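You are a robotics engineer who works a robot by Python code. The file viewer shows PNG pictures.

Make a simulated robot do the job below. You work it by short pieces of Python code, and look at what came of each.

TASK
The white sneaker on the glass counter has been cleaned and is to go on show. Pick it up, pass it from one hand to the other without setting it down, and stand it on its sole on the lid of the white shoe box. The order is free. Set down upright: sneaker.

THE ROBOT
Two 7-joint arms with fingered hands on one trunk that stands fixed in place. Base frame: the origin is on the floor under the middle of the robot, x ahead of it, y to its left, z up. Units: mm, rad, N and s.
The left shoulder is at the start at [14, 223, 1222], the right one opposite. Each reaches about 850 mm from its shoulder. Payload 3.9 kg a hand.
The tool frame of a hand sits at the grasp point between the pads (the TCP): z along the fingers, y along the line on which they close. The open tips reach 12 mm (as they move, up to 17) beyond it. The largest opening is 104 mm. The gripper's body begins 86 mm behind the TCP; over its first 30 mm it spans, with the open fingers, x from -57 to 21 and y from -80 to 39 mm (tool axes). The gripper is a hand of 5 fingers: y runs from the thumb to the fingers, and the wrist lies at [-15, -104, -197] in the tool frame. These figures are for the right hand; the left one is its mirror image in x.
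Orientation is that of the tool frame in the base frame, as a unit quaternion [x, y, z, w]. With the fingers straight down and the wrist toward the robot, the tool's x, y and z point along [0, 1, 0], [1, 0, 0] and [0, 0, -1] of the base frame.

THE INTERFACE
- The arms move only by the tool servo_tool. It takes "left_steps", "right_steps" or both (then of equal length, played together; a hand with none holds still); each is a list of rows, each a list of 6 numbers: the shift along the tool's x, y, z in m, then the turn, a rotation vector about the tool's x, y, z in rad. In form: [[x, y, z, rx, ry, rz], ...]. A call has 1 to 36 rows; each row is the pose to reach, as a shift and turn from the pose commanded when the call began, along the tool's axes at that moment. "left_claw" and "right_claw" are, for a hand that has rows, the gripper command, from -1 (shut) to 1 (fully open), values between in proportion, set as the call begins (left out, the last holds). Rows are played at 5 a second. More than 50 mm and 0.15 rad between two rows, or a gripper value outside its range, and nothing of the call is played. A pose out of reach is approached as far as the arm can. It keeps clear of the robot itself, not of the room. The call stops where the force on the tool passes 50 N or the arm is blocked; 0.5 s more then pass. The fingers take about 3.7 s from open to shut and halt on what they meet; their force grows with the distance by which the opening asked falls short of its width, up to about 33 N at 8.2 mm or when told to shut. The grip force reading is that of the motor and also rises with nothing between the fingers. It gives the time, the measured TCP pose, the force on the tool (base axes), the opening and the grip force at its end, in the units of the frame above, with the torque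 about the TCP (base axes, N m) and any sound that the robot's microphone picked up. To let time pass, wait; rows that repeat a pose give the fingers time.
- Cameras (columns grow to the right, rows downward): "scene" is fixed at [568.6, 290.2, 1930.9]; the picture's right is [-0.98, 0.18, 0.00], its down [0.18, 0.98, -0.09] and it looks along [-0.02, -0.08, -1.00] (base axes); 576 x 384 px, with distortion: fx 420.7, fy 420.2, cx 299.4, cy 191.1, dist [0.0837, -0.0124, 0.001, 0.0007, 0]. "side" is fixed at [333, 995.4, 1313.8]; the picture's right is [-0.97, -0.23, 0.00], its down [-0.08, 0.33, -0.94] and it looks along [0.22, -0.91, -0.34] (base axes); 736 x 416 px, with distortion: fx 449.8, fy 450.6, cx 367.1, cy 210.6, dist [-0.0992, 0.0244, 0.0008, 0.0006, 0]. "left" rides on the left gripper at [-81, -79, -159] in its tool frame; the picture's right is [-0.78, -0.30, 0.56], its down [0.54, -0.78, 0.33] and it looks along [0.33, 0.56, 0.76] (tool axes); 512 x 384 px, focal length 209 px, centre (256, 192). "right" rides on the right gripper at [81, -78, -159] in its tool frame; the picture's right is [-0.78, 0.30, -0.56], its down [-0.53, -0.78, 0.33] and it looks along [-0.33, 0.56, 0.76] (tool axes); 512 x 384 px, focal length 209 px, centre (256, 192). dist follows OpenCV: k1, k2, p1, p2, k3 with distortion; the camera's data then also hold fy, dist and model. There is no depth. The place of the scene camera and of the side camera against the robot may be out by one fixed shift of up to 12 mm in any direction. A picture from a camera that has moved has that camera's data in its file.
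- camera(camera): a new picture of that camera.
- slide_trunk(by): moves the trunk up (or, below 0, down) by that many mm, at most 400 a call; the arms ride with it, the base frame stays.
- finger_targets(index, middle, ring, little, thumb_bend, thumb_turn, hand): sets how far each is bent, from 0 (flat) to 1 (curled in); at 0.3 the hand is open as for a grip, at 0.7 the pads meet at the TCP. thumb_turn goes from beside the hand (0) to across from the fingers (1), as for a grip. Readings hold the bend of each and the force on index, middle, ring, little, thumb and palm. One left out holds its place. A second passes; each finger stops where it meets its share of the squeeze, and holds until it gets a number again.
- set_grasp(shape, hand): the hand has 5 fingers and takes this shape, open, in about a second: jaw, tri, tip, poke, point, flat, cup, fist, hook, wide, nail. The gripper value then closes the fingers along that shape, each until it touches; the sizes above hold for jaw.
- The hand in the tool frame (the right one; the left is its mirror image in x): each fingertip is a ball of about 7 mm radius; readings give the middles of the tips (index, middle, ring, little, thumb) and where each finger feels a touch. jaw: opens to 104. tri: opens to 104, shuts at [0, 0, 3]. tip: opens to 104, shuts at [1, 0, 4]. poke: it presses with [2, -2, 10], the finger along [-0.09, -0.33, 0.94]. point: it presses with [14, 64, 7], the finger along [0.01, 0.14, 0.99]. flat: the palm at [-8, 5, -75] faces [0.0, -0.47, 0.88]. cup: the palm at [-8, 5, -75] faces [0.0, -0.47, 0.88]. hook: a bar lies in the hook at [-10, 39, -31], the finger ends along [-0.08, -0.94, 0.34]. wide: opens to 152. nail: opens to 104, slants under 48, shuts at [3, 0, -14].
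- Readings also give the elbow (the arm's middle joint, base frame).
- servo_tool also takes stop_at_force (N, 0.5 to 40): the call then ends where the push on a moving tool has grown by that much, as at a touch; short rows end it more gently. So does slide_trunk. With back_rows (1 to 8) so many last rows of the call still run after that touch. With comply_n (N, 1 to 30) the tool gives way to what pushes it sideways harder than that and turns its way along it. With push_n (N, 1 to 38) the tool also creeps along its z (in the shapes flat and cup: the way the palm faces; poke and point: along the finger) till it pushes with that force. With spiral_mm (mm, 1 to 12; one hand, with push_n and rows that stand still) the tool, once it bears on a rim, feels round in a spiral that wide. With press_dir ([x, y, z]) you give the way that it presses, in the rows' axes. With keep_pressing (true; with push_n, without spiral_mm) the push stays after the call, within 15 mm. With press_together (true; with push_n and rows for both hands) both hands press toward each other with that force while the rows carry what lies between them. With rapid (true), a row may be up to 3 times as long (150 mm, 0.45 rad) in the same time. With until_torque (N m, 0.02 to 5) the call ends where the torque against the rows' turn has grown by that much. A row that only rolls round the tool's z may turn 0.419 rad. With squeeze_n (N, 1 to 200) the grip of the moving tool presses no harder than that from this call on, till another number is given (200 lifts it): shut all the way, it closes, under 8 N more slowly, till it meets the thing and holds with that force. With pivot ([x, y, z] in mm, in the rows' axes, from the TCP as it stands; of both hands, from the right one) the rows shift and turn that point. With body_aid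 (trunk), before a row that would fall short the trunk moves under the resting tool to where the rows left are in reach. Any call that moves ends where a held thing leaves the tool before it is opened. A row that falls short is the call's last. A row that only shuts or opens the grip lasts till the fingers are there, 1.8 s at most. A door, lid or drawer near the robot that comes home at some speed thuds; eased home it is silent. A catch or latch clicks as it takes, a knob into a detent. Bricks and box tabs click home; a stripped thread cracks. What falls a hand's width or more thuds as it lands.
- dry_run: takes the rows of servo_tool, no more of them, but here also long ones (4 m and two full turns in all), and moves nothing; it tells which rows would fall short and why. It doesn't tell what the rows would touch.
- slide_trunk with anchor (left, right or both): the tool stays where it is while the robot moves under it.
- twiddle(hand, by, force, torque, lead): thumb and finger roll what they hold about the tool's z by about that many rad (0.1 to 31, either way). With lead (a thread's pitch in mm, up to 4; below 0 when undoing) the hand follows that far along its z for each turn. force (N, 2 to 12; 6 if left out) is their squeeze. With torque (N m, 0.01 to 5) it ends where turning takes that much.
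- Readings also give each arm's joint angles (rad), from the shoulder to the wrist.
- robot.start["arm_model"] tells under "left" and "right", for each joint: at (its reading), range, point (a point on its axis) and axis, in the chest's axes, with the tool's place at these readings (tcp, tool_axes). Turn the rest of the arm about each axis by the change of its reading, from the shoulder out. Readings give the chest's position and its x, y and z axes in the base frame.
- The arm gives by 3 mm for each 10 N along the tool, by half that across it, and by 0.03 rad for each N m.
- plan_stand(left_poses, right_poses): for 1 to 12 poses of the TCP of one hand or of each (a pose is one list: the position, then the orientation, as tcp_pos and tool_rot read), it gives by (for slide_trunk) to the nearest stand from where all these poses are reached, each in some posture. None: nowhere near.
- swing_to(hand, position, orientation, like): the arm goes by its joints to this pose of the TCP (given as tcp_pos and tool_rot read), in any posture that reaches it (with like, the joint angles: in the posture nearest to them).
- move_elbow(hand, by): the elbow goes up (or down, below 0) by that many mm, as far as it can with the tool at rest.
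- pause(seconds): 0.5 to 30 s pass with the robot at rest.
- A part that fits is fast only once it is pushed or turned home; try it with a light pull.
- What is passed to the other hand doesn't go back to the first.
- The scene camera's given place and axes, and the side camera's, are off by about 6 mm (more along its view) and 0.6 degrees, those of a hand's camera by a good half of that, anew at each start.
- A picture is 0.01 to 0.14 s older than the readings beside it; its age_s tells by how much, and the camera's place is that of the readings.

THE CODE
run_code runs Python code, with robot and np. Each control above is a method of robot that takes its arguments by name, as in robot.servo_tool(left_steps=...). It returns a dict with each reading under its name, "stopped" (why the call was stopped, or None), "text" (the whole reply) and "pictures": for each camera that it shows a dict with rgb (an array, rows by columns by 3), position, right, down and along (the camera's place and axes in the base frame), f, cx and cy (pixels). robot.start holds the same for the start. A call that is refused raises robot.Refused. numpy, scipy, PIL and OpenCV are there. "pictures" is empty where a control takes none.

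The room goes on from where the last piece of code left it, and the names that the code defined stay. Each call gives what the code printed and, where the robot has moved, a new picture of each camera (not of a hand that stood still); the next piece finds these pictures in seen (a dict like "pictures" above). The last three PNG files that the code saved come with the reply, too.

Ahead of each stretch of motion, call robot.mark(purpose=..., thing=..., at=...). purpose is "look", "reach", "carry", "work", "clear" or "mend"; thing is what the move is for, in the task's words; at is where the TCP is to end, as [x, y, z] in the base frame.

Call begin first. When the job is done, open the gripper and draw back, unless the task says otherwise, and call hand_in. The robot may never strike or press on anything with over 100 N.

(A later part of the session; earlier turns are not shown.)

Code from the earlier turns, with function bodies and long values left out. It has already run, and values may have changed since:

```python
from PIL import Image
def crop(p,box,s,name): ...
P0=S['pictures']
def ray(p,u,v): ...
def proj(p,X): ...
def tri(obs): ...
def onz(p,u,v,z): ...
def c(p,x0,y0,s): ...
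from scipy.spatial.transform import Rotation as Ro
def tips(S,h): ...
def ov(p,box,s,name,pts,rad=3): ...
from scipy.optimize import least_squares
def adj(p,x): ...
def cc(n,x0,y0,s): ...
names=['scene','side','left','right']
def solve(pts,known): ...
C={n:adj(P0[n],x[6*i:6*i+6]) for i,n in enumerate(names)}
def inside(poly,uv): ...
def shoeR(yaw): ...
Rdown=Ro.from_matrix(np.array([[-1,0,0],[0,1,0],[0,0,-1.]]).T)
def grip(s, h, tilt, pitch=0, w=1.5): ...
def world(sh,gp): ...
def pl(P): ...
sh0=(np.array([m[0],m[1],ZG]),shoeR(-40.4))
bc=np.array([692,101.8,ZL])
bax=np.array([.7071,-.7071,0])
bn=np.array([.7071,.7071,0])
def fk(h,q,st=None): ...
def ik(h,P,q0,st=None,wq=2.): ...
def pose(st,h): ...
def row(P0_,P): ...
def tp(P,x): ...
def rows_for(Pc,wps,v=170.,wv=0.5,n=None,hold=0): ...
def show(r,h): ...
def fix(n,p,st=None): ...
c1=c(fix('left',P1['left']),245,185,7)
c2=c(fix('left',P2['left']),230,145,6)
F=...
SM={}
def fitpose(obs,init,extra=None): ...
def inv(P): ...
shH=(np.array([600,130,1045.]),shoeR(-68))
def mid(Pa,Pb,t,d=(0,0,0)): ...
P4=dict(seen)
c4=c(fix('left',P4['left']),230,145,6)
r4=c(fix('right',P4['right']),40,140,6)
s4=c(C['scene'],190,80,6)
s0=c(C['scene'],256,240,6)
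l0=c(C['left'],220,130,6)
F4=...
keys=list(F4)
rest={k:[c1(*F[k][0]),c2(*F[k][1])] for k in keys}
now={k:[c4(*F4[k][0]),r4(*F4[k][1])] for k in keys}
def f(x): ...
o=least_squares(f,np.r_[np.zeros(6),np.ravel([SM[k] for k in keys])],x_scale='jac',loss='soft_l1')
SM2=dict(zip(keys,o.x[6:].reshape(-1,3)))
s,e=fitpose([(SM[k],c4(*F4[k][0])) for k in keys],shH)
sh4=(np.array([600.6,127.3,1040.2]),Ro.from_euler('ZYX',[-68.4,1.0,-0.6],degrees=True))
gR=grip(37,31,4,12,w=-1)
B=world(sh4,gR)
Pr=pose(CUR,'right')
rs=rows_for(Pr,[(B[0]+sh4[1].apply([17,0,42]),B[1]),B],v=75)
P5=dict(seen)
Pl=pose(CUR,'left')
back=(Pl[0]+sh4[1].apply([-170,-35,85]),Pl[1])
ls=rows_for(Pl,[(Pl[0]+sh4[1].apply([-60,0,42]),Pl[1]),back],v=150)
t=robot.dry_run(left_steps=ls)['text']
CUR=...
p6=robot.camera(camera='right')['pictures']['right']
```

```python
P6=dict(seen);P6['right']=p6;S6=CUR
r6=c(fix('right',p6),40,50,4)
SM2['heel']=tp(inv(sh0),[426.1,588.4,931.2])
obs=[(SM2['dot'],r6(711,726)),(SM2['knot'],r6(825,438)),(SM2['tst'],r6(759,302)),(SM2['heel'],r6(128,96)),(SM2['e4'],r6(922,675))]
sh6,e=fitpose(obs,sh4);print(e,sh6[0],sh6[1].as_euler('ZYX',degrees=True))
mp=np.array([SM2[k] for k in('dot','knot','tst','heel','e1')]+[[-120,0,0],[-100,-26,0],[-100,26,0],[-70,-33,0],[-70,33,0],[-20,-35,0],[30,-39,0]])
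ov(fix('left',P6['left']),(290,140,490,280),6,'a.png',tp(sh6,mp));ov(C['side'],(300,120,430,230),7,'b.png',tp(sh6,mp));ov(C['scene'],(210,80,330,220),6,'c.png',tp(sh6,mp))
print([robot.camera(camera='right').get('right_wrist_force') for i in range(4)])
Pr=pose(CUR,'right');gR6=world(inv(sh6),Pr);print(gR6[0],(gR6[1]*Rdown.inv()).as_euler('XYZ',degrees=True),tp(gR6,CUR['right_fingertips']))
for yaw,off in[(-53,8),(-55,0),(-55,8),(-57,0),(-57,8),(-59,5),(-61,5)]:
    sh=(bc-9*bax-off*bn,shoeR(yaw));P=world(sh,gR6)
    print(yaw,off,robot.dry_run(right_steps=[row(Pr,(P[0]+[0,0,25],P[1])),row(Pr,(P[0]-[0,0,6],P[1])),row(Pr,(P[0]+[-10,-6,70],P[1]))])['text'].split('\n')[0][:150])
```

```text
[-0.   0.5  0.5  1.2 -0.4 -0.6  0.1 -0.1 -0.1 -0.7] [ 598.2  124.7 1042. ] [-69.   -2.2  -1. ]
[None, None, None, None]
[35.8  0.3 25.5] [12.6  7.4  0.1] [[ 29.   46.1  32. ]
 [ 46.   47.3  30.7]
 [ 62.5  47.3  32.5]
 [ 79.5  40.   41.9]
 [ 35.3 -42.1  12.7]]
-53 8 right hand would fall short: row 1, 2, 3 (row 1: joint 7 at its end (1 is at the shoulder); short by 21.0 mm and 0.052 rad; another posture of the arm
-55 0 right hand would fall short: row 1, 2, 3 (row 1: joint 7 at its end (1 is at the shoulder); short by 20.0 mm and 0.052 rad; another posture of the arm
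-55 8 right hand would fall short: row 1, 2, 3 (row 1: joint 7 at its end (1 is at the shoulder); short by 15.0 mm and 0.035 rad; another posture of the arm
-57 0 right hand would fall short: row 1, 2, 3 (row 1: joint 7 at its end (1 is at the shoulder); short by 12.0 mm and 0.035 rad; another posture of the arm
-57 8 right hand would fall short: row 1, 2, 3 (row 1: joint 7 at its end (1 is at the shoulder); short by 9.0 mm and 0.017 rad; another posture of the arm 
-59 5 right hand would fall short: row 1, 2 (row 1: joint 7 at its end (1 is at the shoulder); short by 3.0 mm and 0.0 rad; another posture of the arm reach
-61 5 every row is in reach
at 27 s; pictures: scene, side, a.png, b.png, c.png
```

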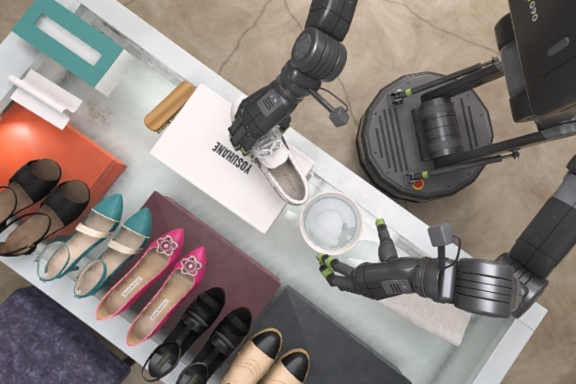

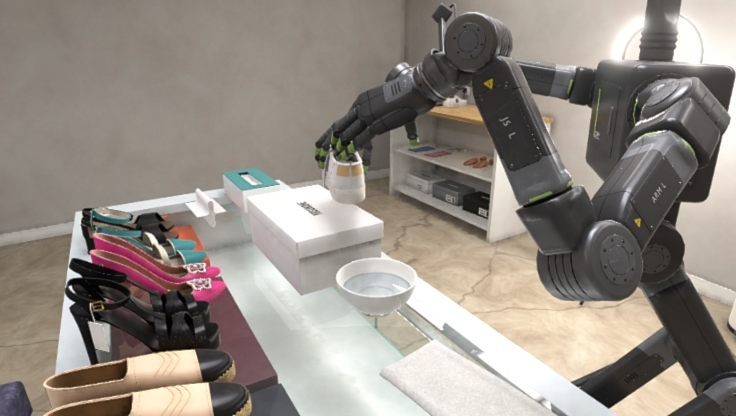

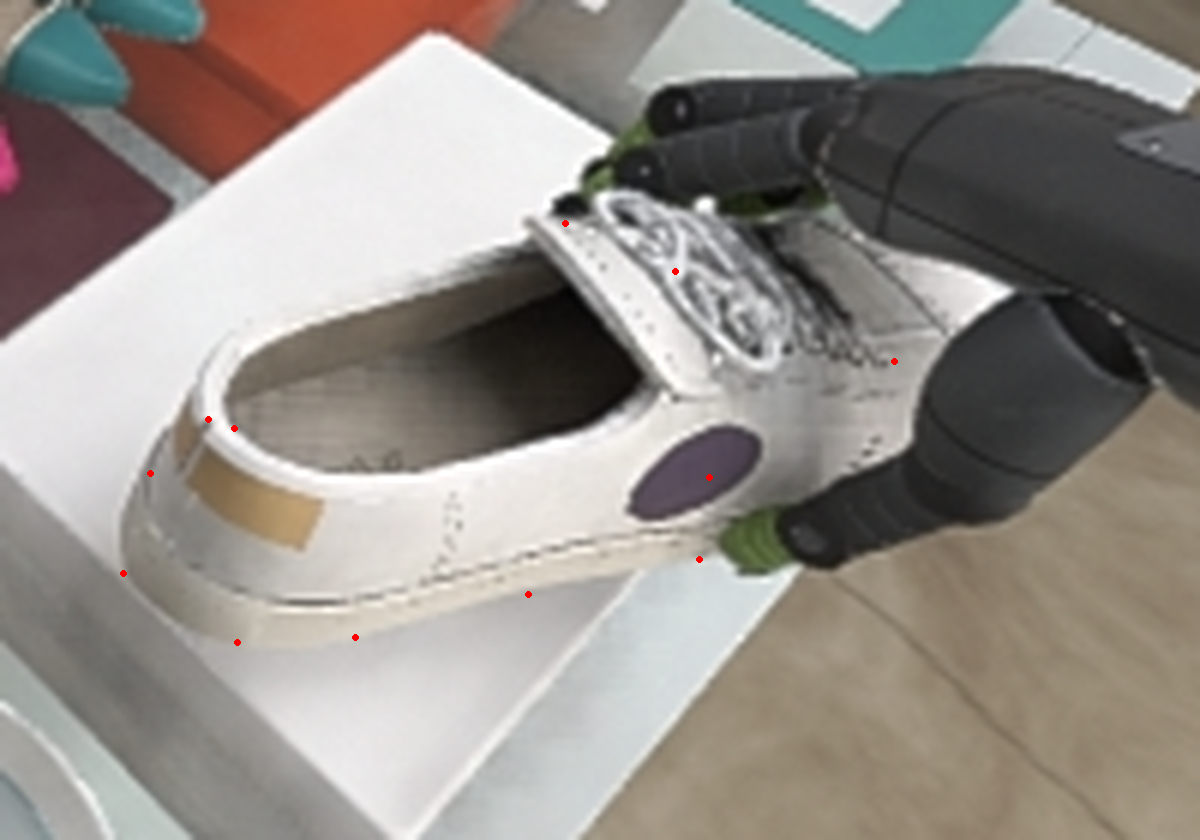

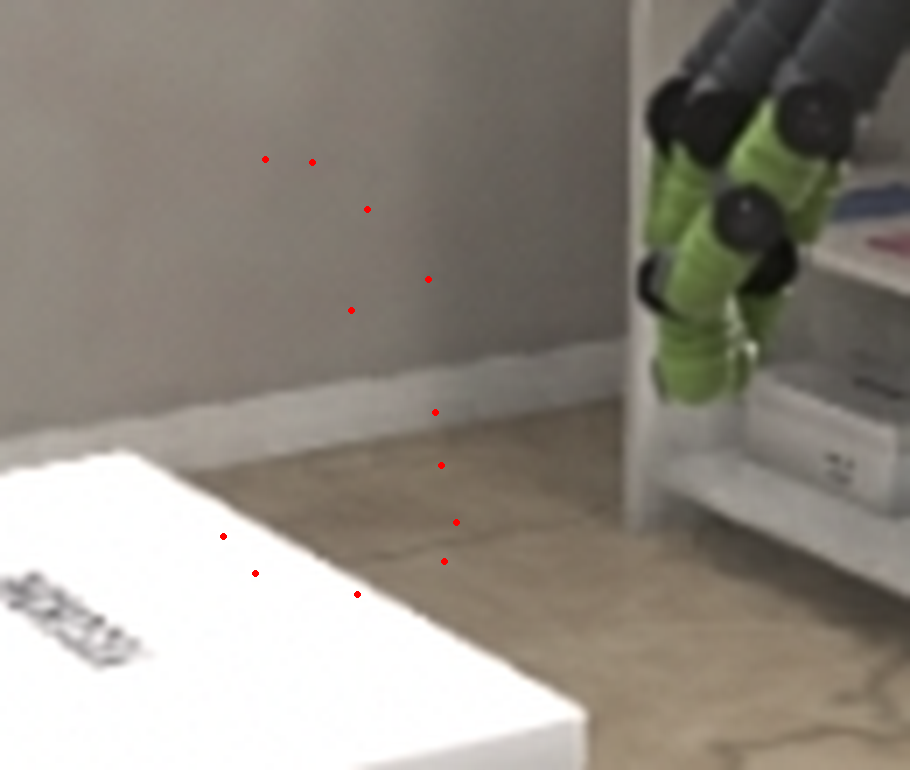

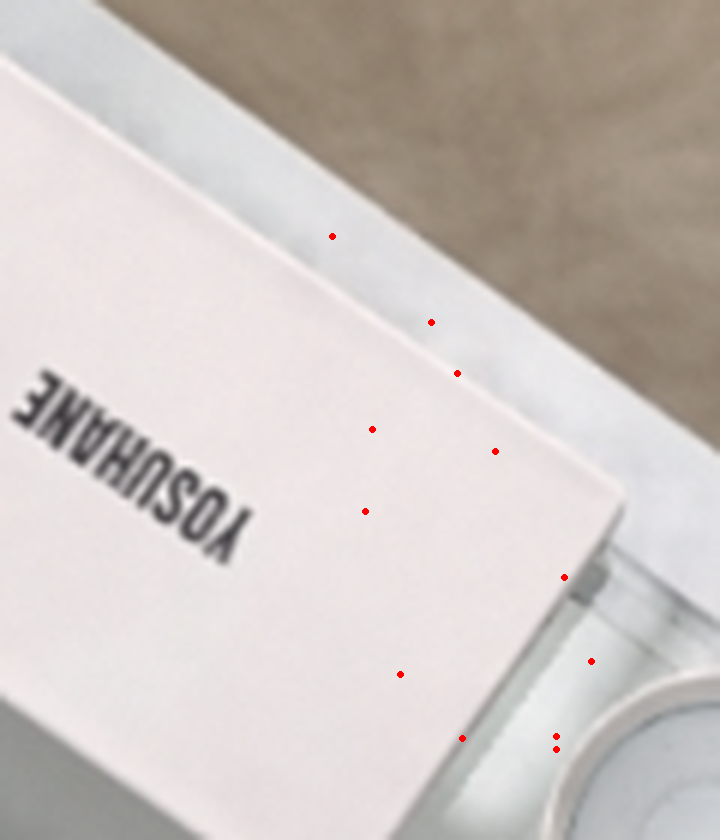

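```python
def snap(): return {n:fix(n,robot.camera(camera=n)['pictures'][n]) for n in names}
Q=snap()
i1=ov(Q['side'],(310,130,390,220),8,None,tp(sh6,mp));i2=ov(Q['scene'],(220,90,320,210),6,None,tp(sh6,mp))
im=Image.new('RGB',(1240,720));im.paste(i1,(0,0));im.paste(i2,(640,0));im.save('a.png')
ov(Q['right'],(40,50,340,310),4,'b.png',tp(sh6,mp))
```

```text
at 30 s; pictures: a.png, b.png
```

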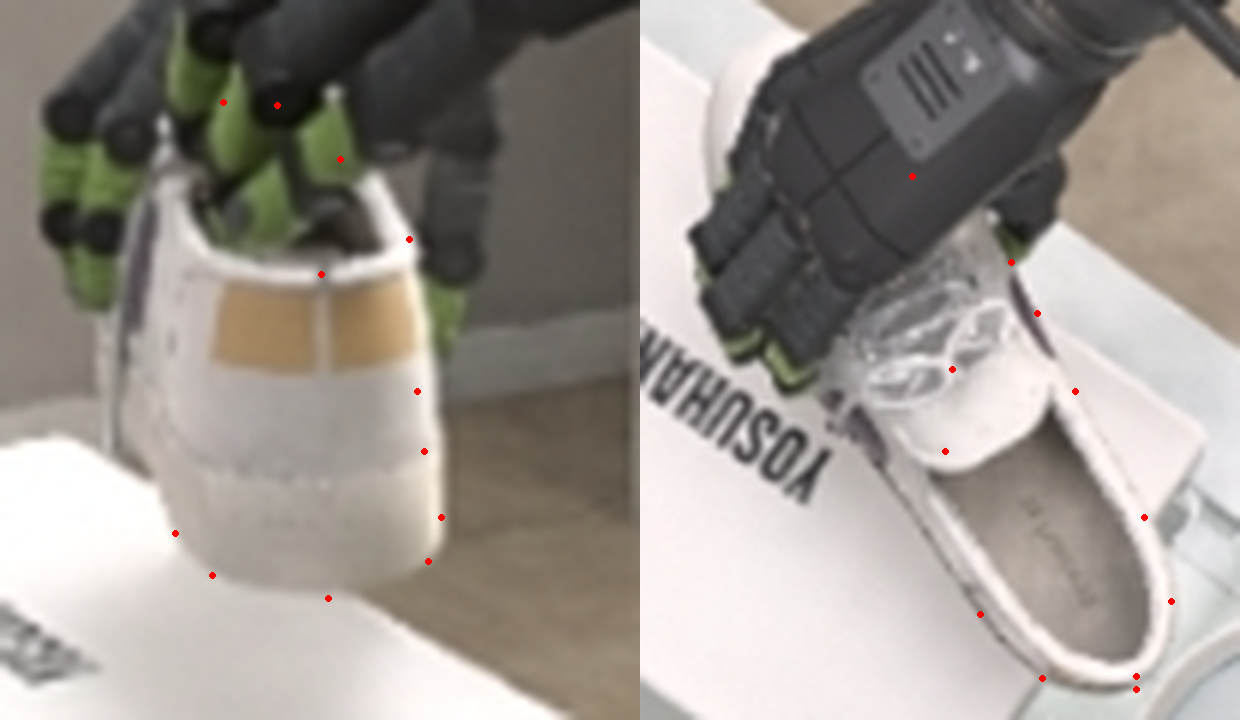

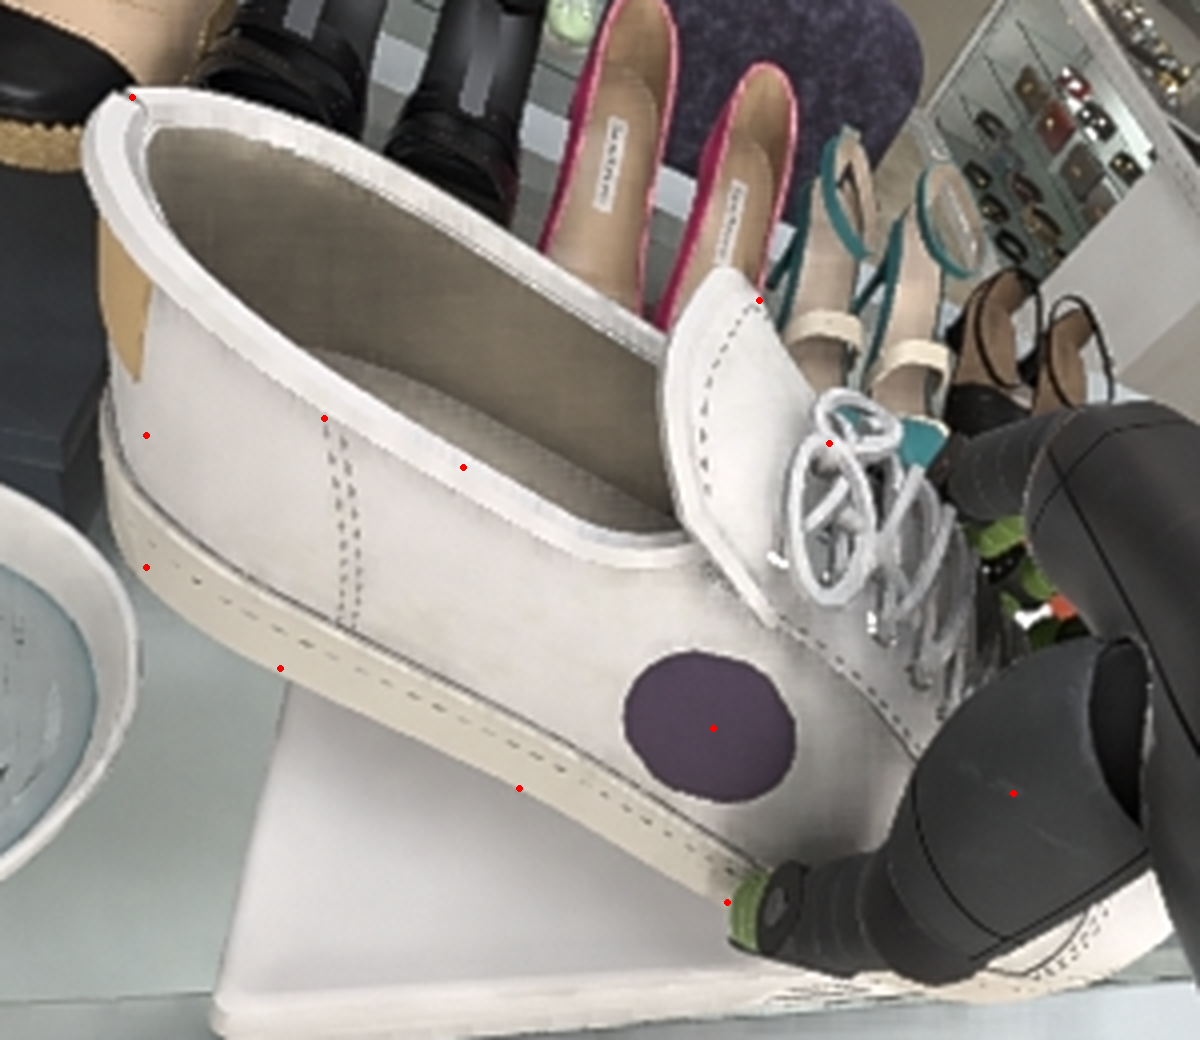

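```python
l6=c(fix('left',P6['left']),290,140,6);s6=c(Q['scene'],220,90,6);d6=c(Q['side'],310,130,8)
obs2=obs+[(SM2['dot'],l6(696,472)),(SM2['knot'],l6(672,262)),(SM2['heel'],l6(207,413)),(SM2['e1'],l6(880,356)),(SM2['knot'],s6(305,368)),(SM2['heel'],s6(494,672)),(SM2['heel'],d6(324,272))]
sh6,e=fitpose(obs2,sh4);print(e,sh6[0],sh6[1].as_euler('ZYX',degrees=True))
gR6=world(inv(sh6),Pr);print(gR6[0],(gR6[1]*Rdown.inv()).as_euler('XYZ',degrees=True))
shP=(bc-9*bax-7*bn,shoeR(-61));PP=world(shP,gR6);above=(PP[0]+[0,0,11],PP[1])
rs=rows_for(Pr,[mid(Pr,above,.7,(0,0,16)),above],v=75)
t=robot.dry_run(right_steps=rs+[row(Pr,(PP[0]-[0,0,6],PP[1]))])['text'];print(t)
if t.startswith('every'):
    robot.mark(purpose='carry',thing='white sneaker',at=[float(v) for v in PP[0]])
    CUR=robot.servo_tool(right_steps=rs);show(CUR,'right');print(above[0],(pose(CUR,'right')[1]*PP[1].inv()).as_rotvec(degrees=True))
    if CUR['stopped'] is None and np.linalg.norm(pose(CUR,'right')[0]-above[0])<6:
        Pc=pose(CUR,'right');dz=Pc[0][2]-(PP[0][2]-5)
        CUR=robot.servo_tool(right_steps=[row(Pc,(Pc[0]-[0,0,dz*i/7],Pc[1])) for i in range(1,8)],stop_at_force=3.5);show(CUR,'right');print(PP[0])
```

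```text
[ 0.4 -0.5  0.6  1.6 -0.1 -0.3  0.4 -0.2 -0.7 -1.2  0.7  0.2 -0.1  1.4
  0.6  1.1  0.1  0.3  0.7  0.5  0.5  0.6 -0.2  0.2] [ 600.9  126.4 1040.8] [-68.2  -1.5   0.2]
[36.1 -2.7 27. ] [11.5  6.5 -0.5]
every row is in reach
right fingertips at the last pose, as now bent (base frame): [[733.0, 98.0, 1000.0], [742.0, 84.0, 999.0], [749.0, 69.0, 1001.0], [752.0, 52.0, 1011.0], [658.0, 51.0, 983.0]]
stopped None clock 35.0 chest [-23.7, 1.9, 1221.7]
  right_tcp_pos [694.6, 70.4, 1011.7]
  right_tool_rot [0.503, 0.857, 0.113, 0.002]
  right_wrist_force [-0.2, -0.6, -0.5]
  right_torque [-0.04, -0.05, 0.01]
  right_grip_width 73.3
  right_finger_force 27.6
  right_shape jaw
  right_bend [0.4, 0.39, 0.4, 0.44, 0.46, 0.99]
  right_finger forces [13.8, 8.3, 4.2, 0.0, 25.4, 0.0]
  right_fingertips [[6.1, 46.1, 4.4], [-10.9, 47.0, 3.8], [-26.9, 45.9, 0.5], [-42.5, 42.2, -12.9], [0.1, -44.2, 3.2]]
  right_touch [[6.1, 42.2, 3.3], [-11.1, 41.3, 3.8], [-26.5, 41.4, 1.2], None, [-0.2, -39.8, 4.1]]
  right_joint angles [1.538, 0.014, -1.623, 0.702, -1.649, 0.654, -2.875]
  right_elbow [338.9, -210.5, 1205.0]
  right joints allow a turn about the tool's z of [0.873, 0.0]
[ 695.8   70.3 1010.3] [-0.2  0.   0. ]
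stopped stopped in row 7 (right hand): the force on the tool changed by as much as was asked; the commanded pose now lies on the row's line, as far along as the tool got clock 37.3 chest [-23.8, 2.7, 1220.7]
  right_tcp_pos [696.9, 70.5, 1000.0]
  right_tool_rot [0.503, 0.856, 0.115, 0.006]
  right_wrist_force [-1.8, -0.9, 2.1]
  right_torque [-0.07, -0.1, 0.0]
  right_grip_width 73.3
  right_finger_force 27.8
  right_shape jaw
  right_bend [0.4, 0.39, 0.4, 0.44, 0.46, 0.99]
  right_finger forces [13.6, 8.4, 4.2, 0.0, 26.2, 0.0]
  right_fingertips [[6.1, 46.1, 4.4], [-10.9, 47.0, 3.8], [-26.9, 45.9, 0.5], [-42.5, 42.2, -12.9], [0.1, -44.2, 3.2]]
  right_touch [[5.8, 42.8, 2.8], [-10.8, 42.4, 3.9], [-26.2, 42.1, 1.1], None, [-0.2, -39.8, 3.0]]
  right_joint angles [1.515, 0.002, -1.627, 0.679, -1.658, 0.627, -2.887]
  right_elbow [338.7, -205.5, 1196.8]
  right joints allow a turn about the tool's z of [0.873, 0.0]
[695.8  70.3 999.3]
at 37 s; pictures: scene, right, side
```

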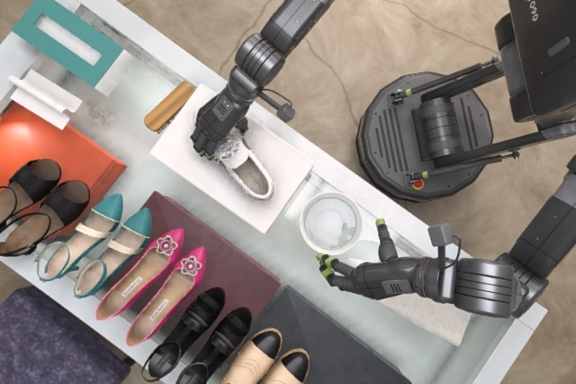

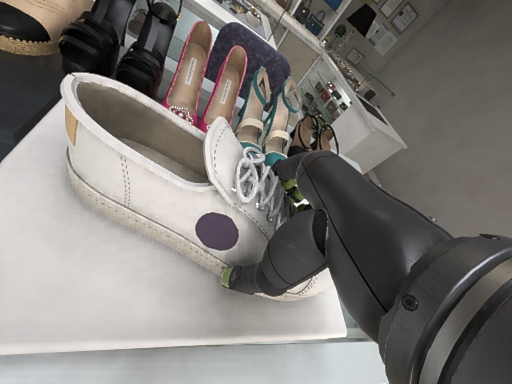

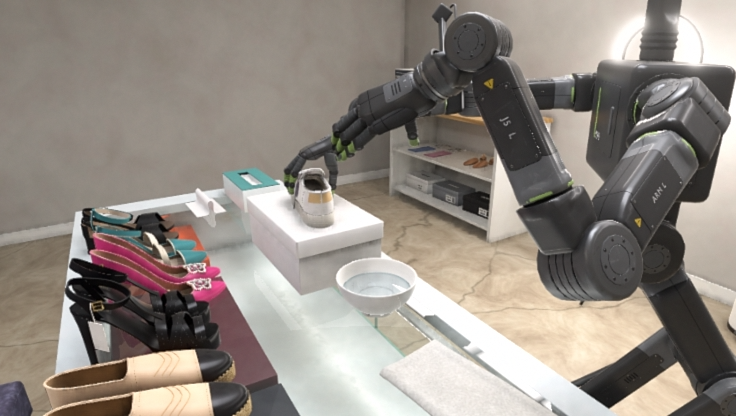

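```python
Pc=pose(CUR,'right');Rs=shP[1]
w1=(Pc[0]+Rs.apply([4,-2,45]),shoeR(-2)*Pc[1]);w2=(Pc[0]+Rs.apply([12,-25,100]),shoeR(-7)*Pc[1]);w3=(Pc[0]+Rs.apply([30,-150,160]),shoeR(-20)*Pc[1])
rs=rows_for(Pc,[w1,w2,w3],v=130)
for r_ in rs:
    Pq=(tp(Pc,np.array(r_[:3])*1000),Pc[1]*Ro.from_rotvec(r_[3:]));print(tp(inv(shP),tp(Pq,[[6,59,3],[0,-60,2]])).ravel())
t=robot.dry_run(right_steps=rs)['text'];print(t)
if t.startswith('every'):
    robot.mark(purpose='clear',thing='white sneaker',at=[float(v) for v in w3[0]])
    CUR=robot.servo_tool(right_steps=[[0]*6],right_claw=1);show(CUR,'right')
    if CUR['right_grip_width']>92 and max(CUR['right_finger forces'])<1.5:
        CUR=robot.servo_tool(right_steps=rs);show(CUR,'right');print([l_ for l_ in CUR['text'].split('\n') if 'sound' in l_ or 'heard' in l_])
```

```text
[ 31.6  56.7  45.2  36.1 -59.9  21.4]
[ 33.2  56.7  58.5  36.6 -60.   34.6]
[ 35.7  55.6  76.2  37.4 -61.1  52.4]
[ 39.6  51.5  97.3  38.4 -65.2  73.5]
[ 44.9  42.9 119.8  39.6 -73.7  95.9]
[ 50.9  29.3 140.6  40.8 -87.  116.8]
[  56.9   11.2  157.5   41.9 -104.6  133.6]
[  62.6  -10.   170.3   42.9 -125.1  146.5]
[  67.9  -32.4  179.8   43.8 -146.6  155.9]
[  72.6  -53.8  186.7   44.5 -167.1  162.9]
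[  76.5  -72.4  191.8   45.1 -184.9  168. ]
[  79.3  -86.6  195.4   45.6 -198.3  171.5]
[  81.   -94.9  197.4   45.8 -206.2  173.6]
every row is in reach
right fingertips at the last pose, as now bent (base frame): [[625.0, -16.0, 1164.0], [629.0, -32.0, 1163.0], [630.0, -49.0, 1165.0], [627.0, -66.0, 1175.0], [539.0, -35.0, 1147.0]]
stopped None clock 41.9 chest [-23.8, 1.4, 1221.2]
  right_tcp_pos [696.3, 69.2, 998.4]
  right_tool_rot [0.504, 0.856, 0.113, 0.002]
  right_wrist_force [-0.4, 0.5, -0.4]
  right_mean force [-0.02, 0.04, 0.13]
  right_torque [0.02, -0.02, -0.02]
  right_grip_width 97.7
  right_finger_force 0.0
  right_shape jaw
  right_bend [0.3, 0.3, 0.3, 0.31, 0.35, 0.97]
  right_finger forces [0.0, 0.0, 0.1, 0.1, 0.0, 0.1]
  right_fingertips [[5.7, 58.9, 2.8], [-10.5, 58.8, 4.1], [-27.3, 58.9, -0.4], [-43.1, 57.4, -19.0], [0.3, -59.6, 1.4]]
  right_joint angles [1.511, 0.0, -1.621, 0.672, -1.649, 0.634, -2.897]
  right_elbow [340.5, -201.8, 1195.0]
  right joints allow a turn about the tool's z of [0.873, 0.0]
stopped None clock 45.1 chest [-24.1, 0.6, 1220.2]
  right_tcp_pos [580.0, -28.8, 1161.1]
  right_tool_rot [0.646, 0.755, 0.109, 0.02]
  right_wrist_force [0.7, 0.6, -0.1]
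  right_torque [0.0, -0.01, 0.03]
  right_grip_width 97.7
  right_finger_force 0.1
  right_shape jaw
  right_bend [0.3, 0.3, 0.3, 0.31, 0.35, 0.97]
  right_finger forces [0.0, 0.0, 0.0, 0.0, 0.0, 0.0]
  right_fingertips [[5.7, 58.9, 2.8], [-10.5, 58.8, 4.1], [-27.3, 58.9, -0.4], [-43.1, 57.4, -19.0], [0.3, -59.6, 1.4]]
  right_joint angles [1.946, 0.464, -1.724, 1.613, -1.955, 1.059, -1.944]
  right_elbow [296.4, -352.0, 1324.5]
  right joints allow a turn about the tool's z of [1.92, -0.524]
[]
at 45 s; pictures: scene, right, side
```

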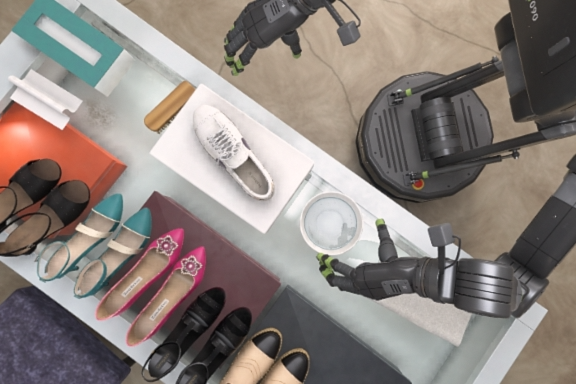

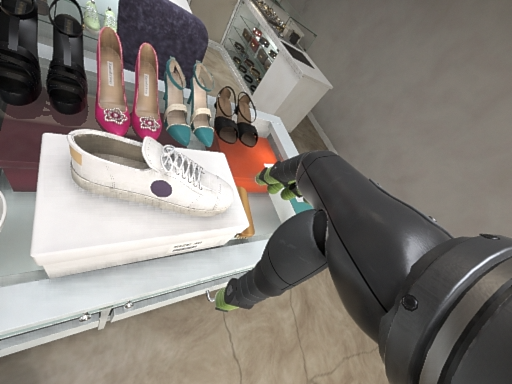

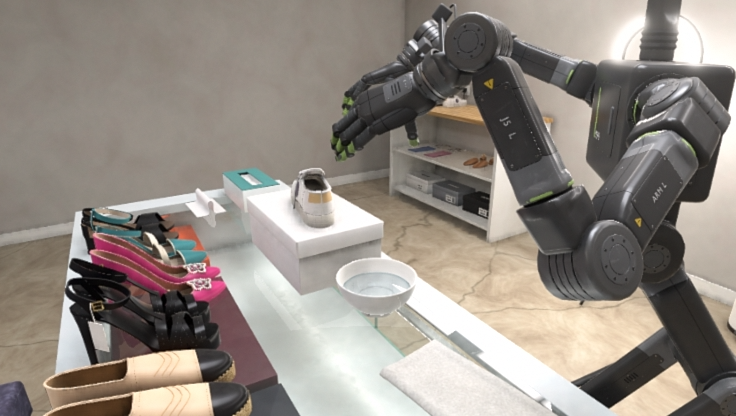

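```python
Q=snap()
d=np.abs(Q['scene']['rgb'].astype(int)-P0['scene']['rgb']).clip(0,85)*3
Image.fromarray(np.hstack([Q['scene']['rgb'],d.astype(np.uint8)])).save('a.png')
crop(Q['right'],(20,110,270,290),4,'b.png')
```

```text
at 48 s; pictures: a.png, b.png
```

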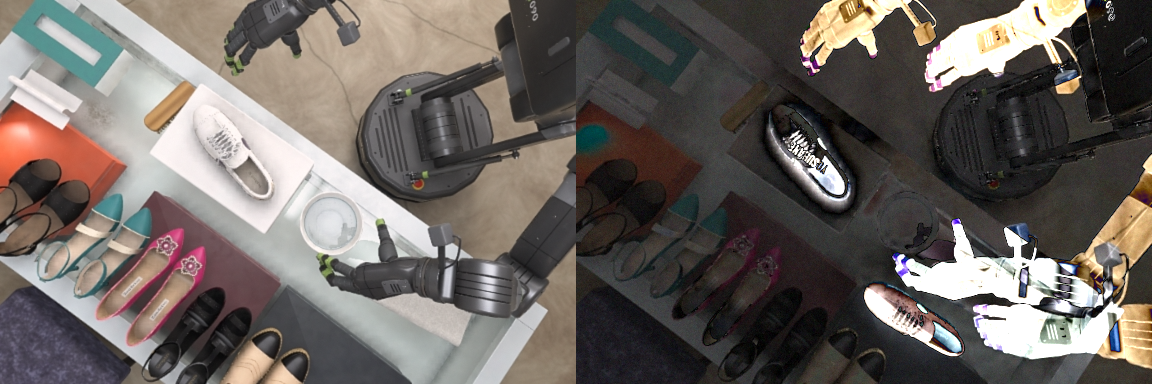

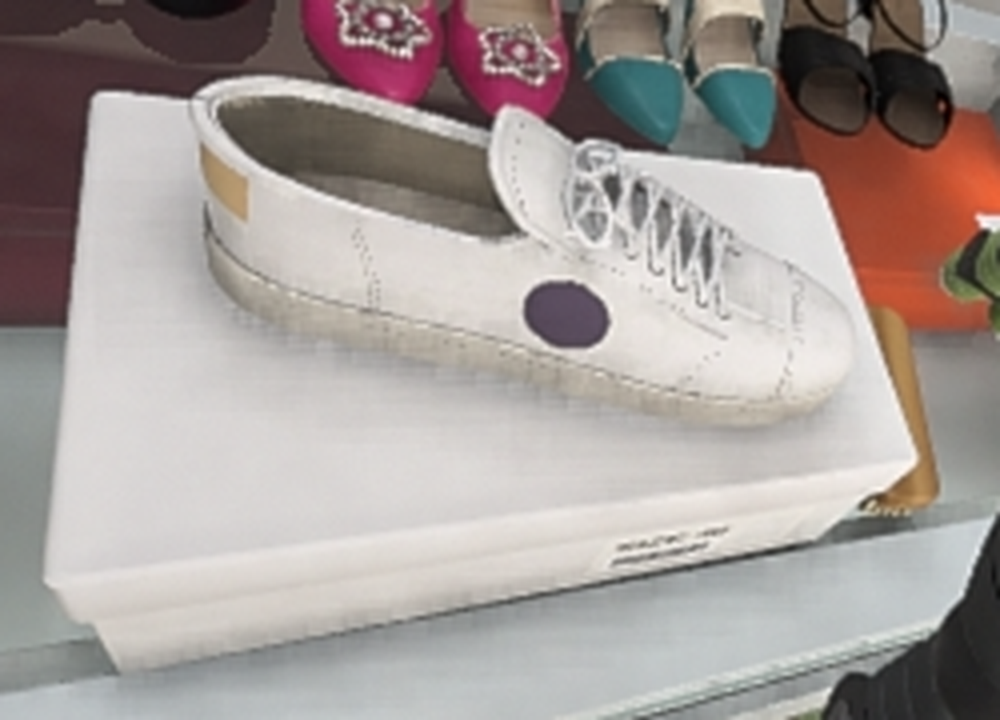

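Request:
hand_in()

```text
Handed in.
```

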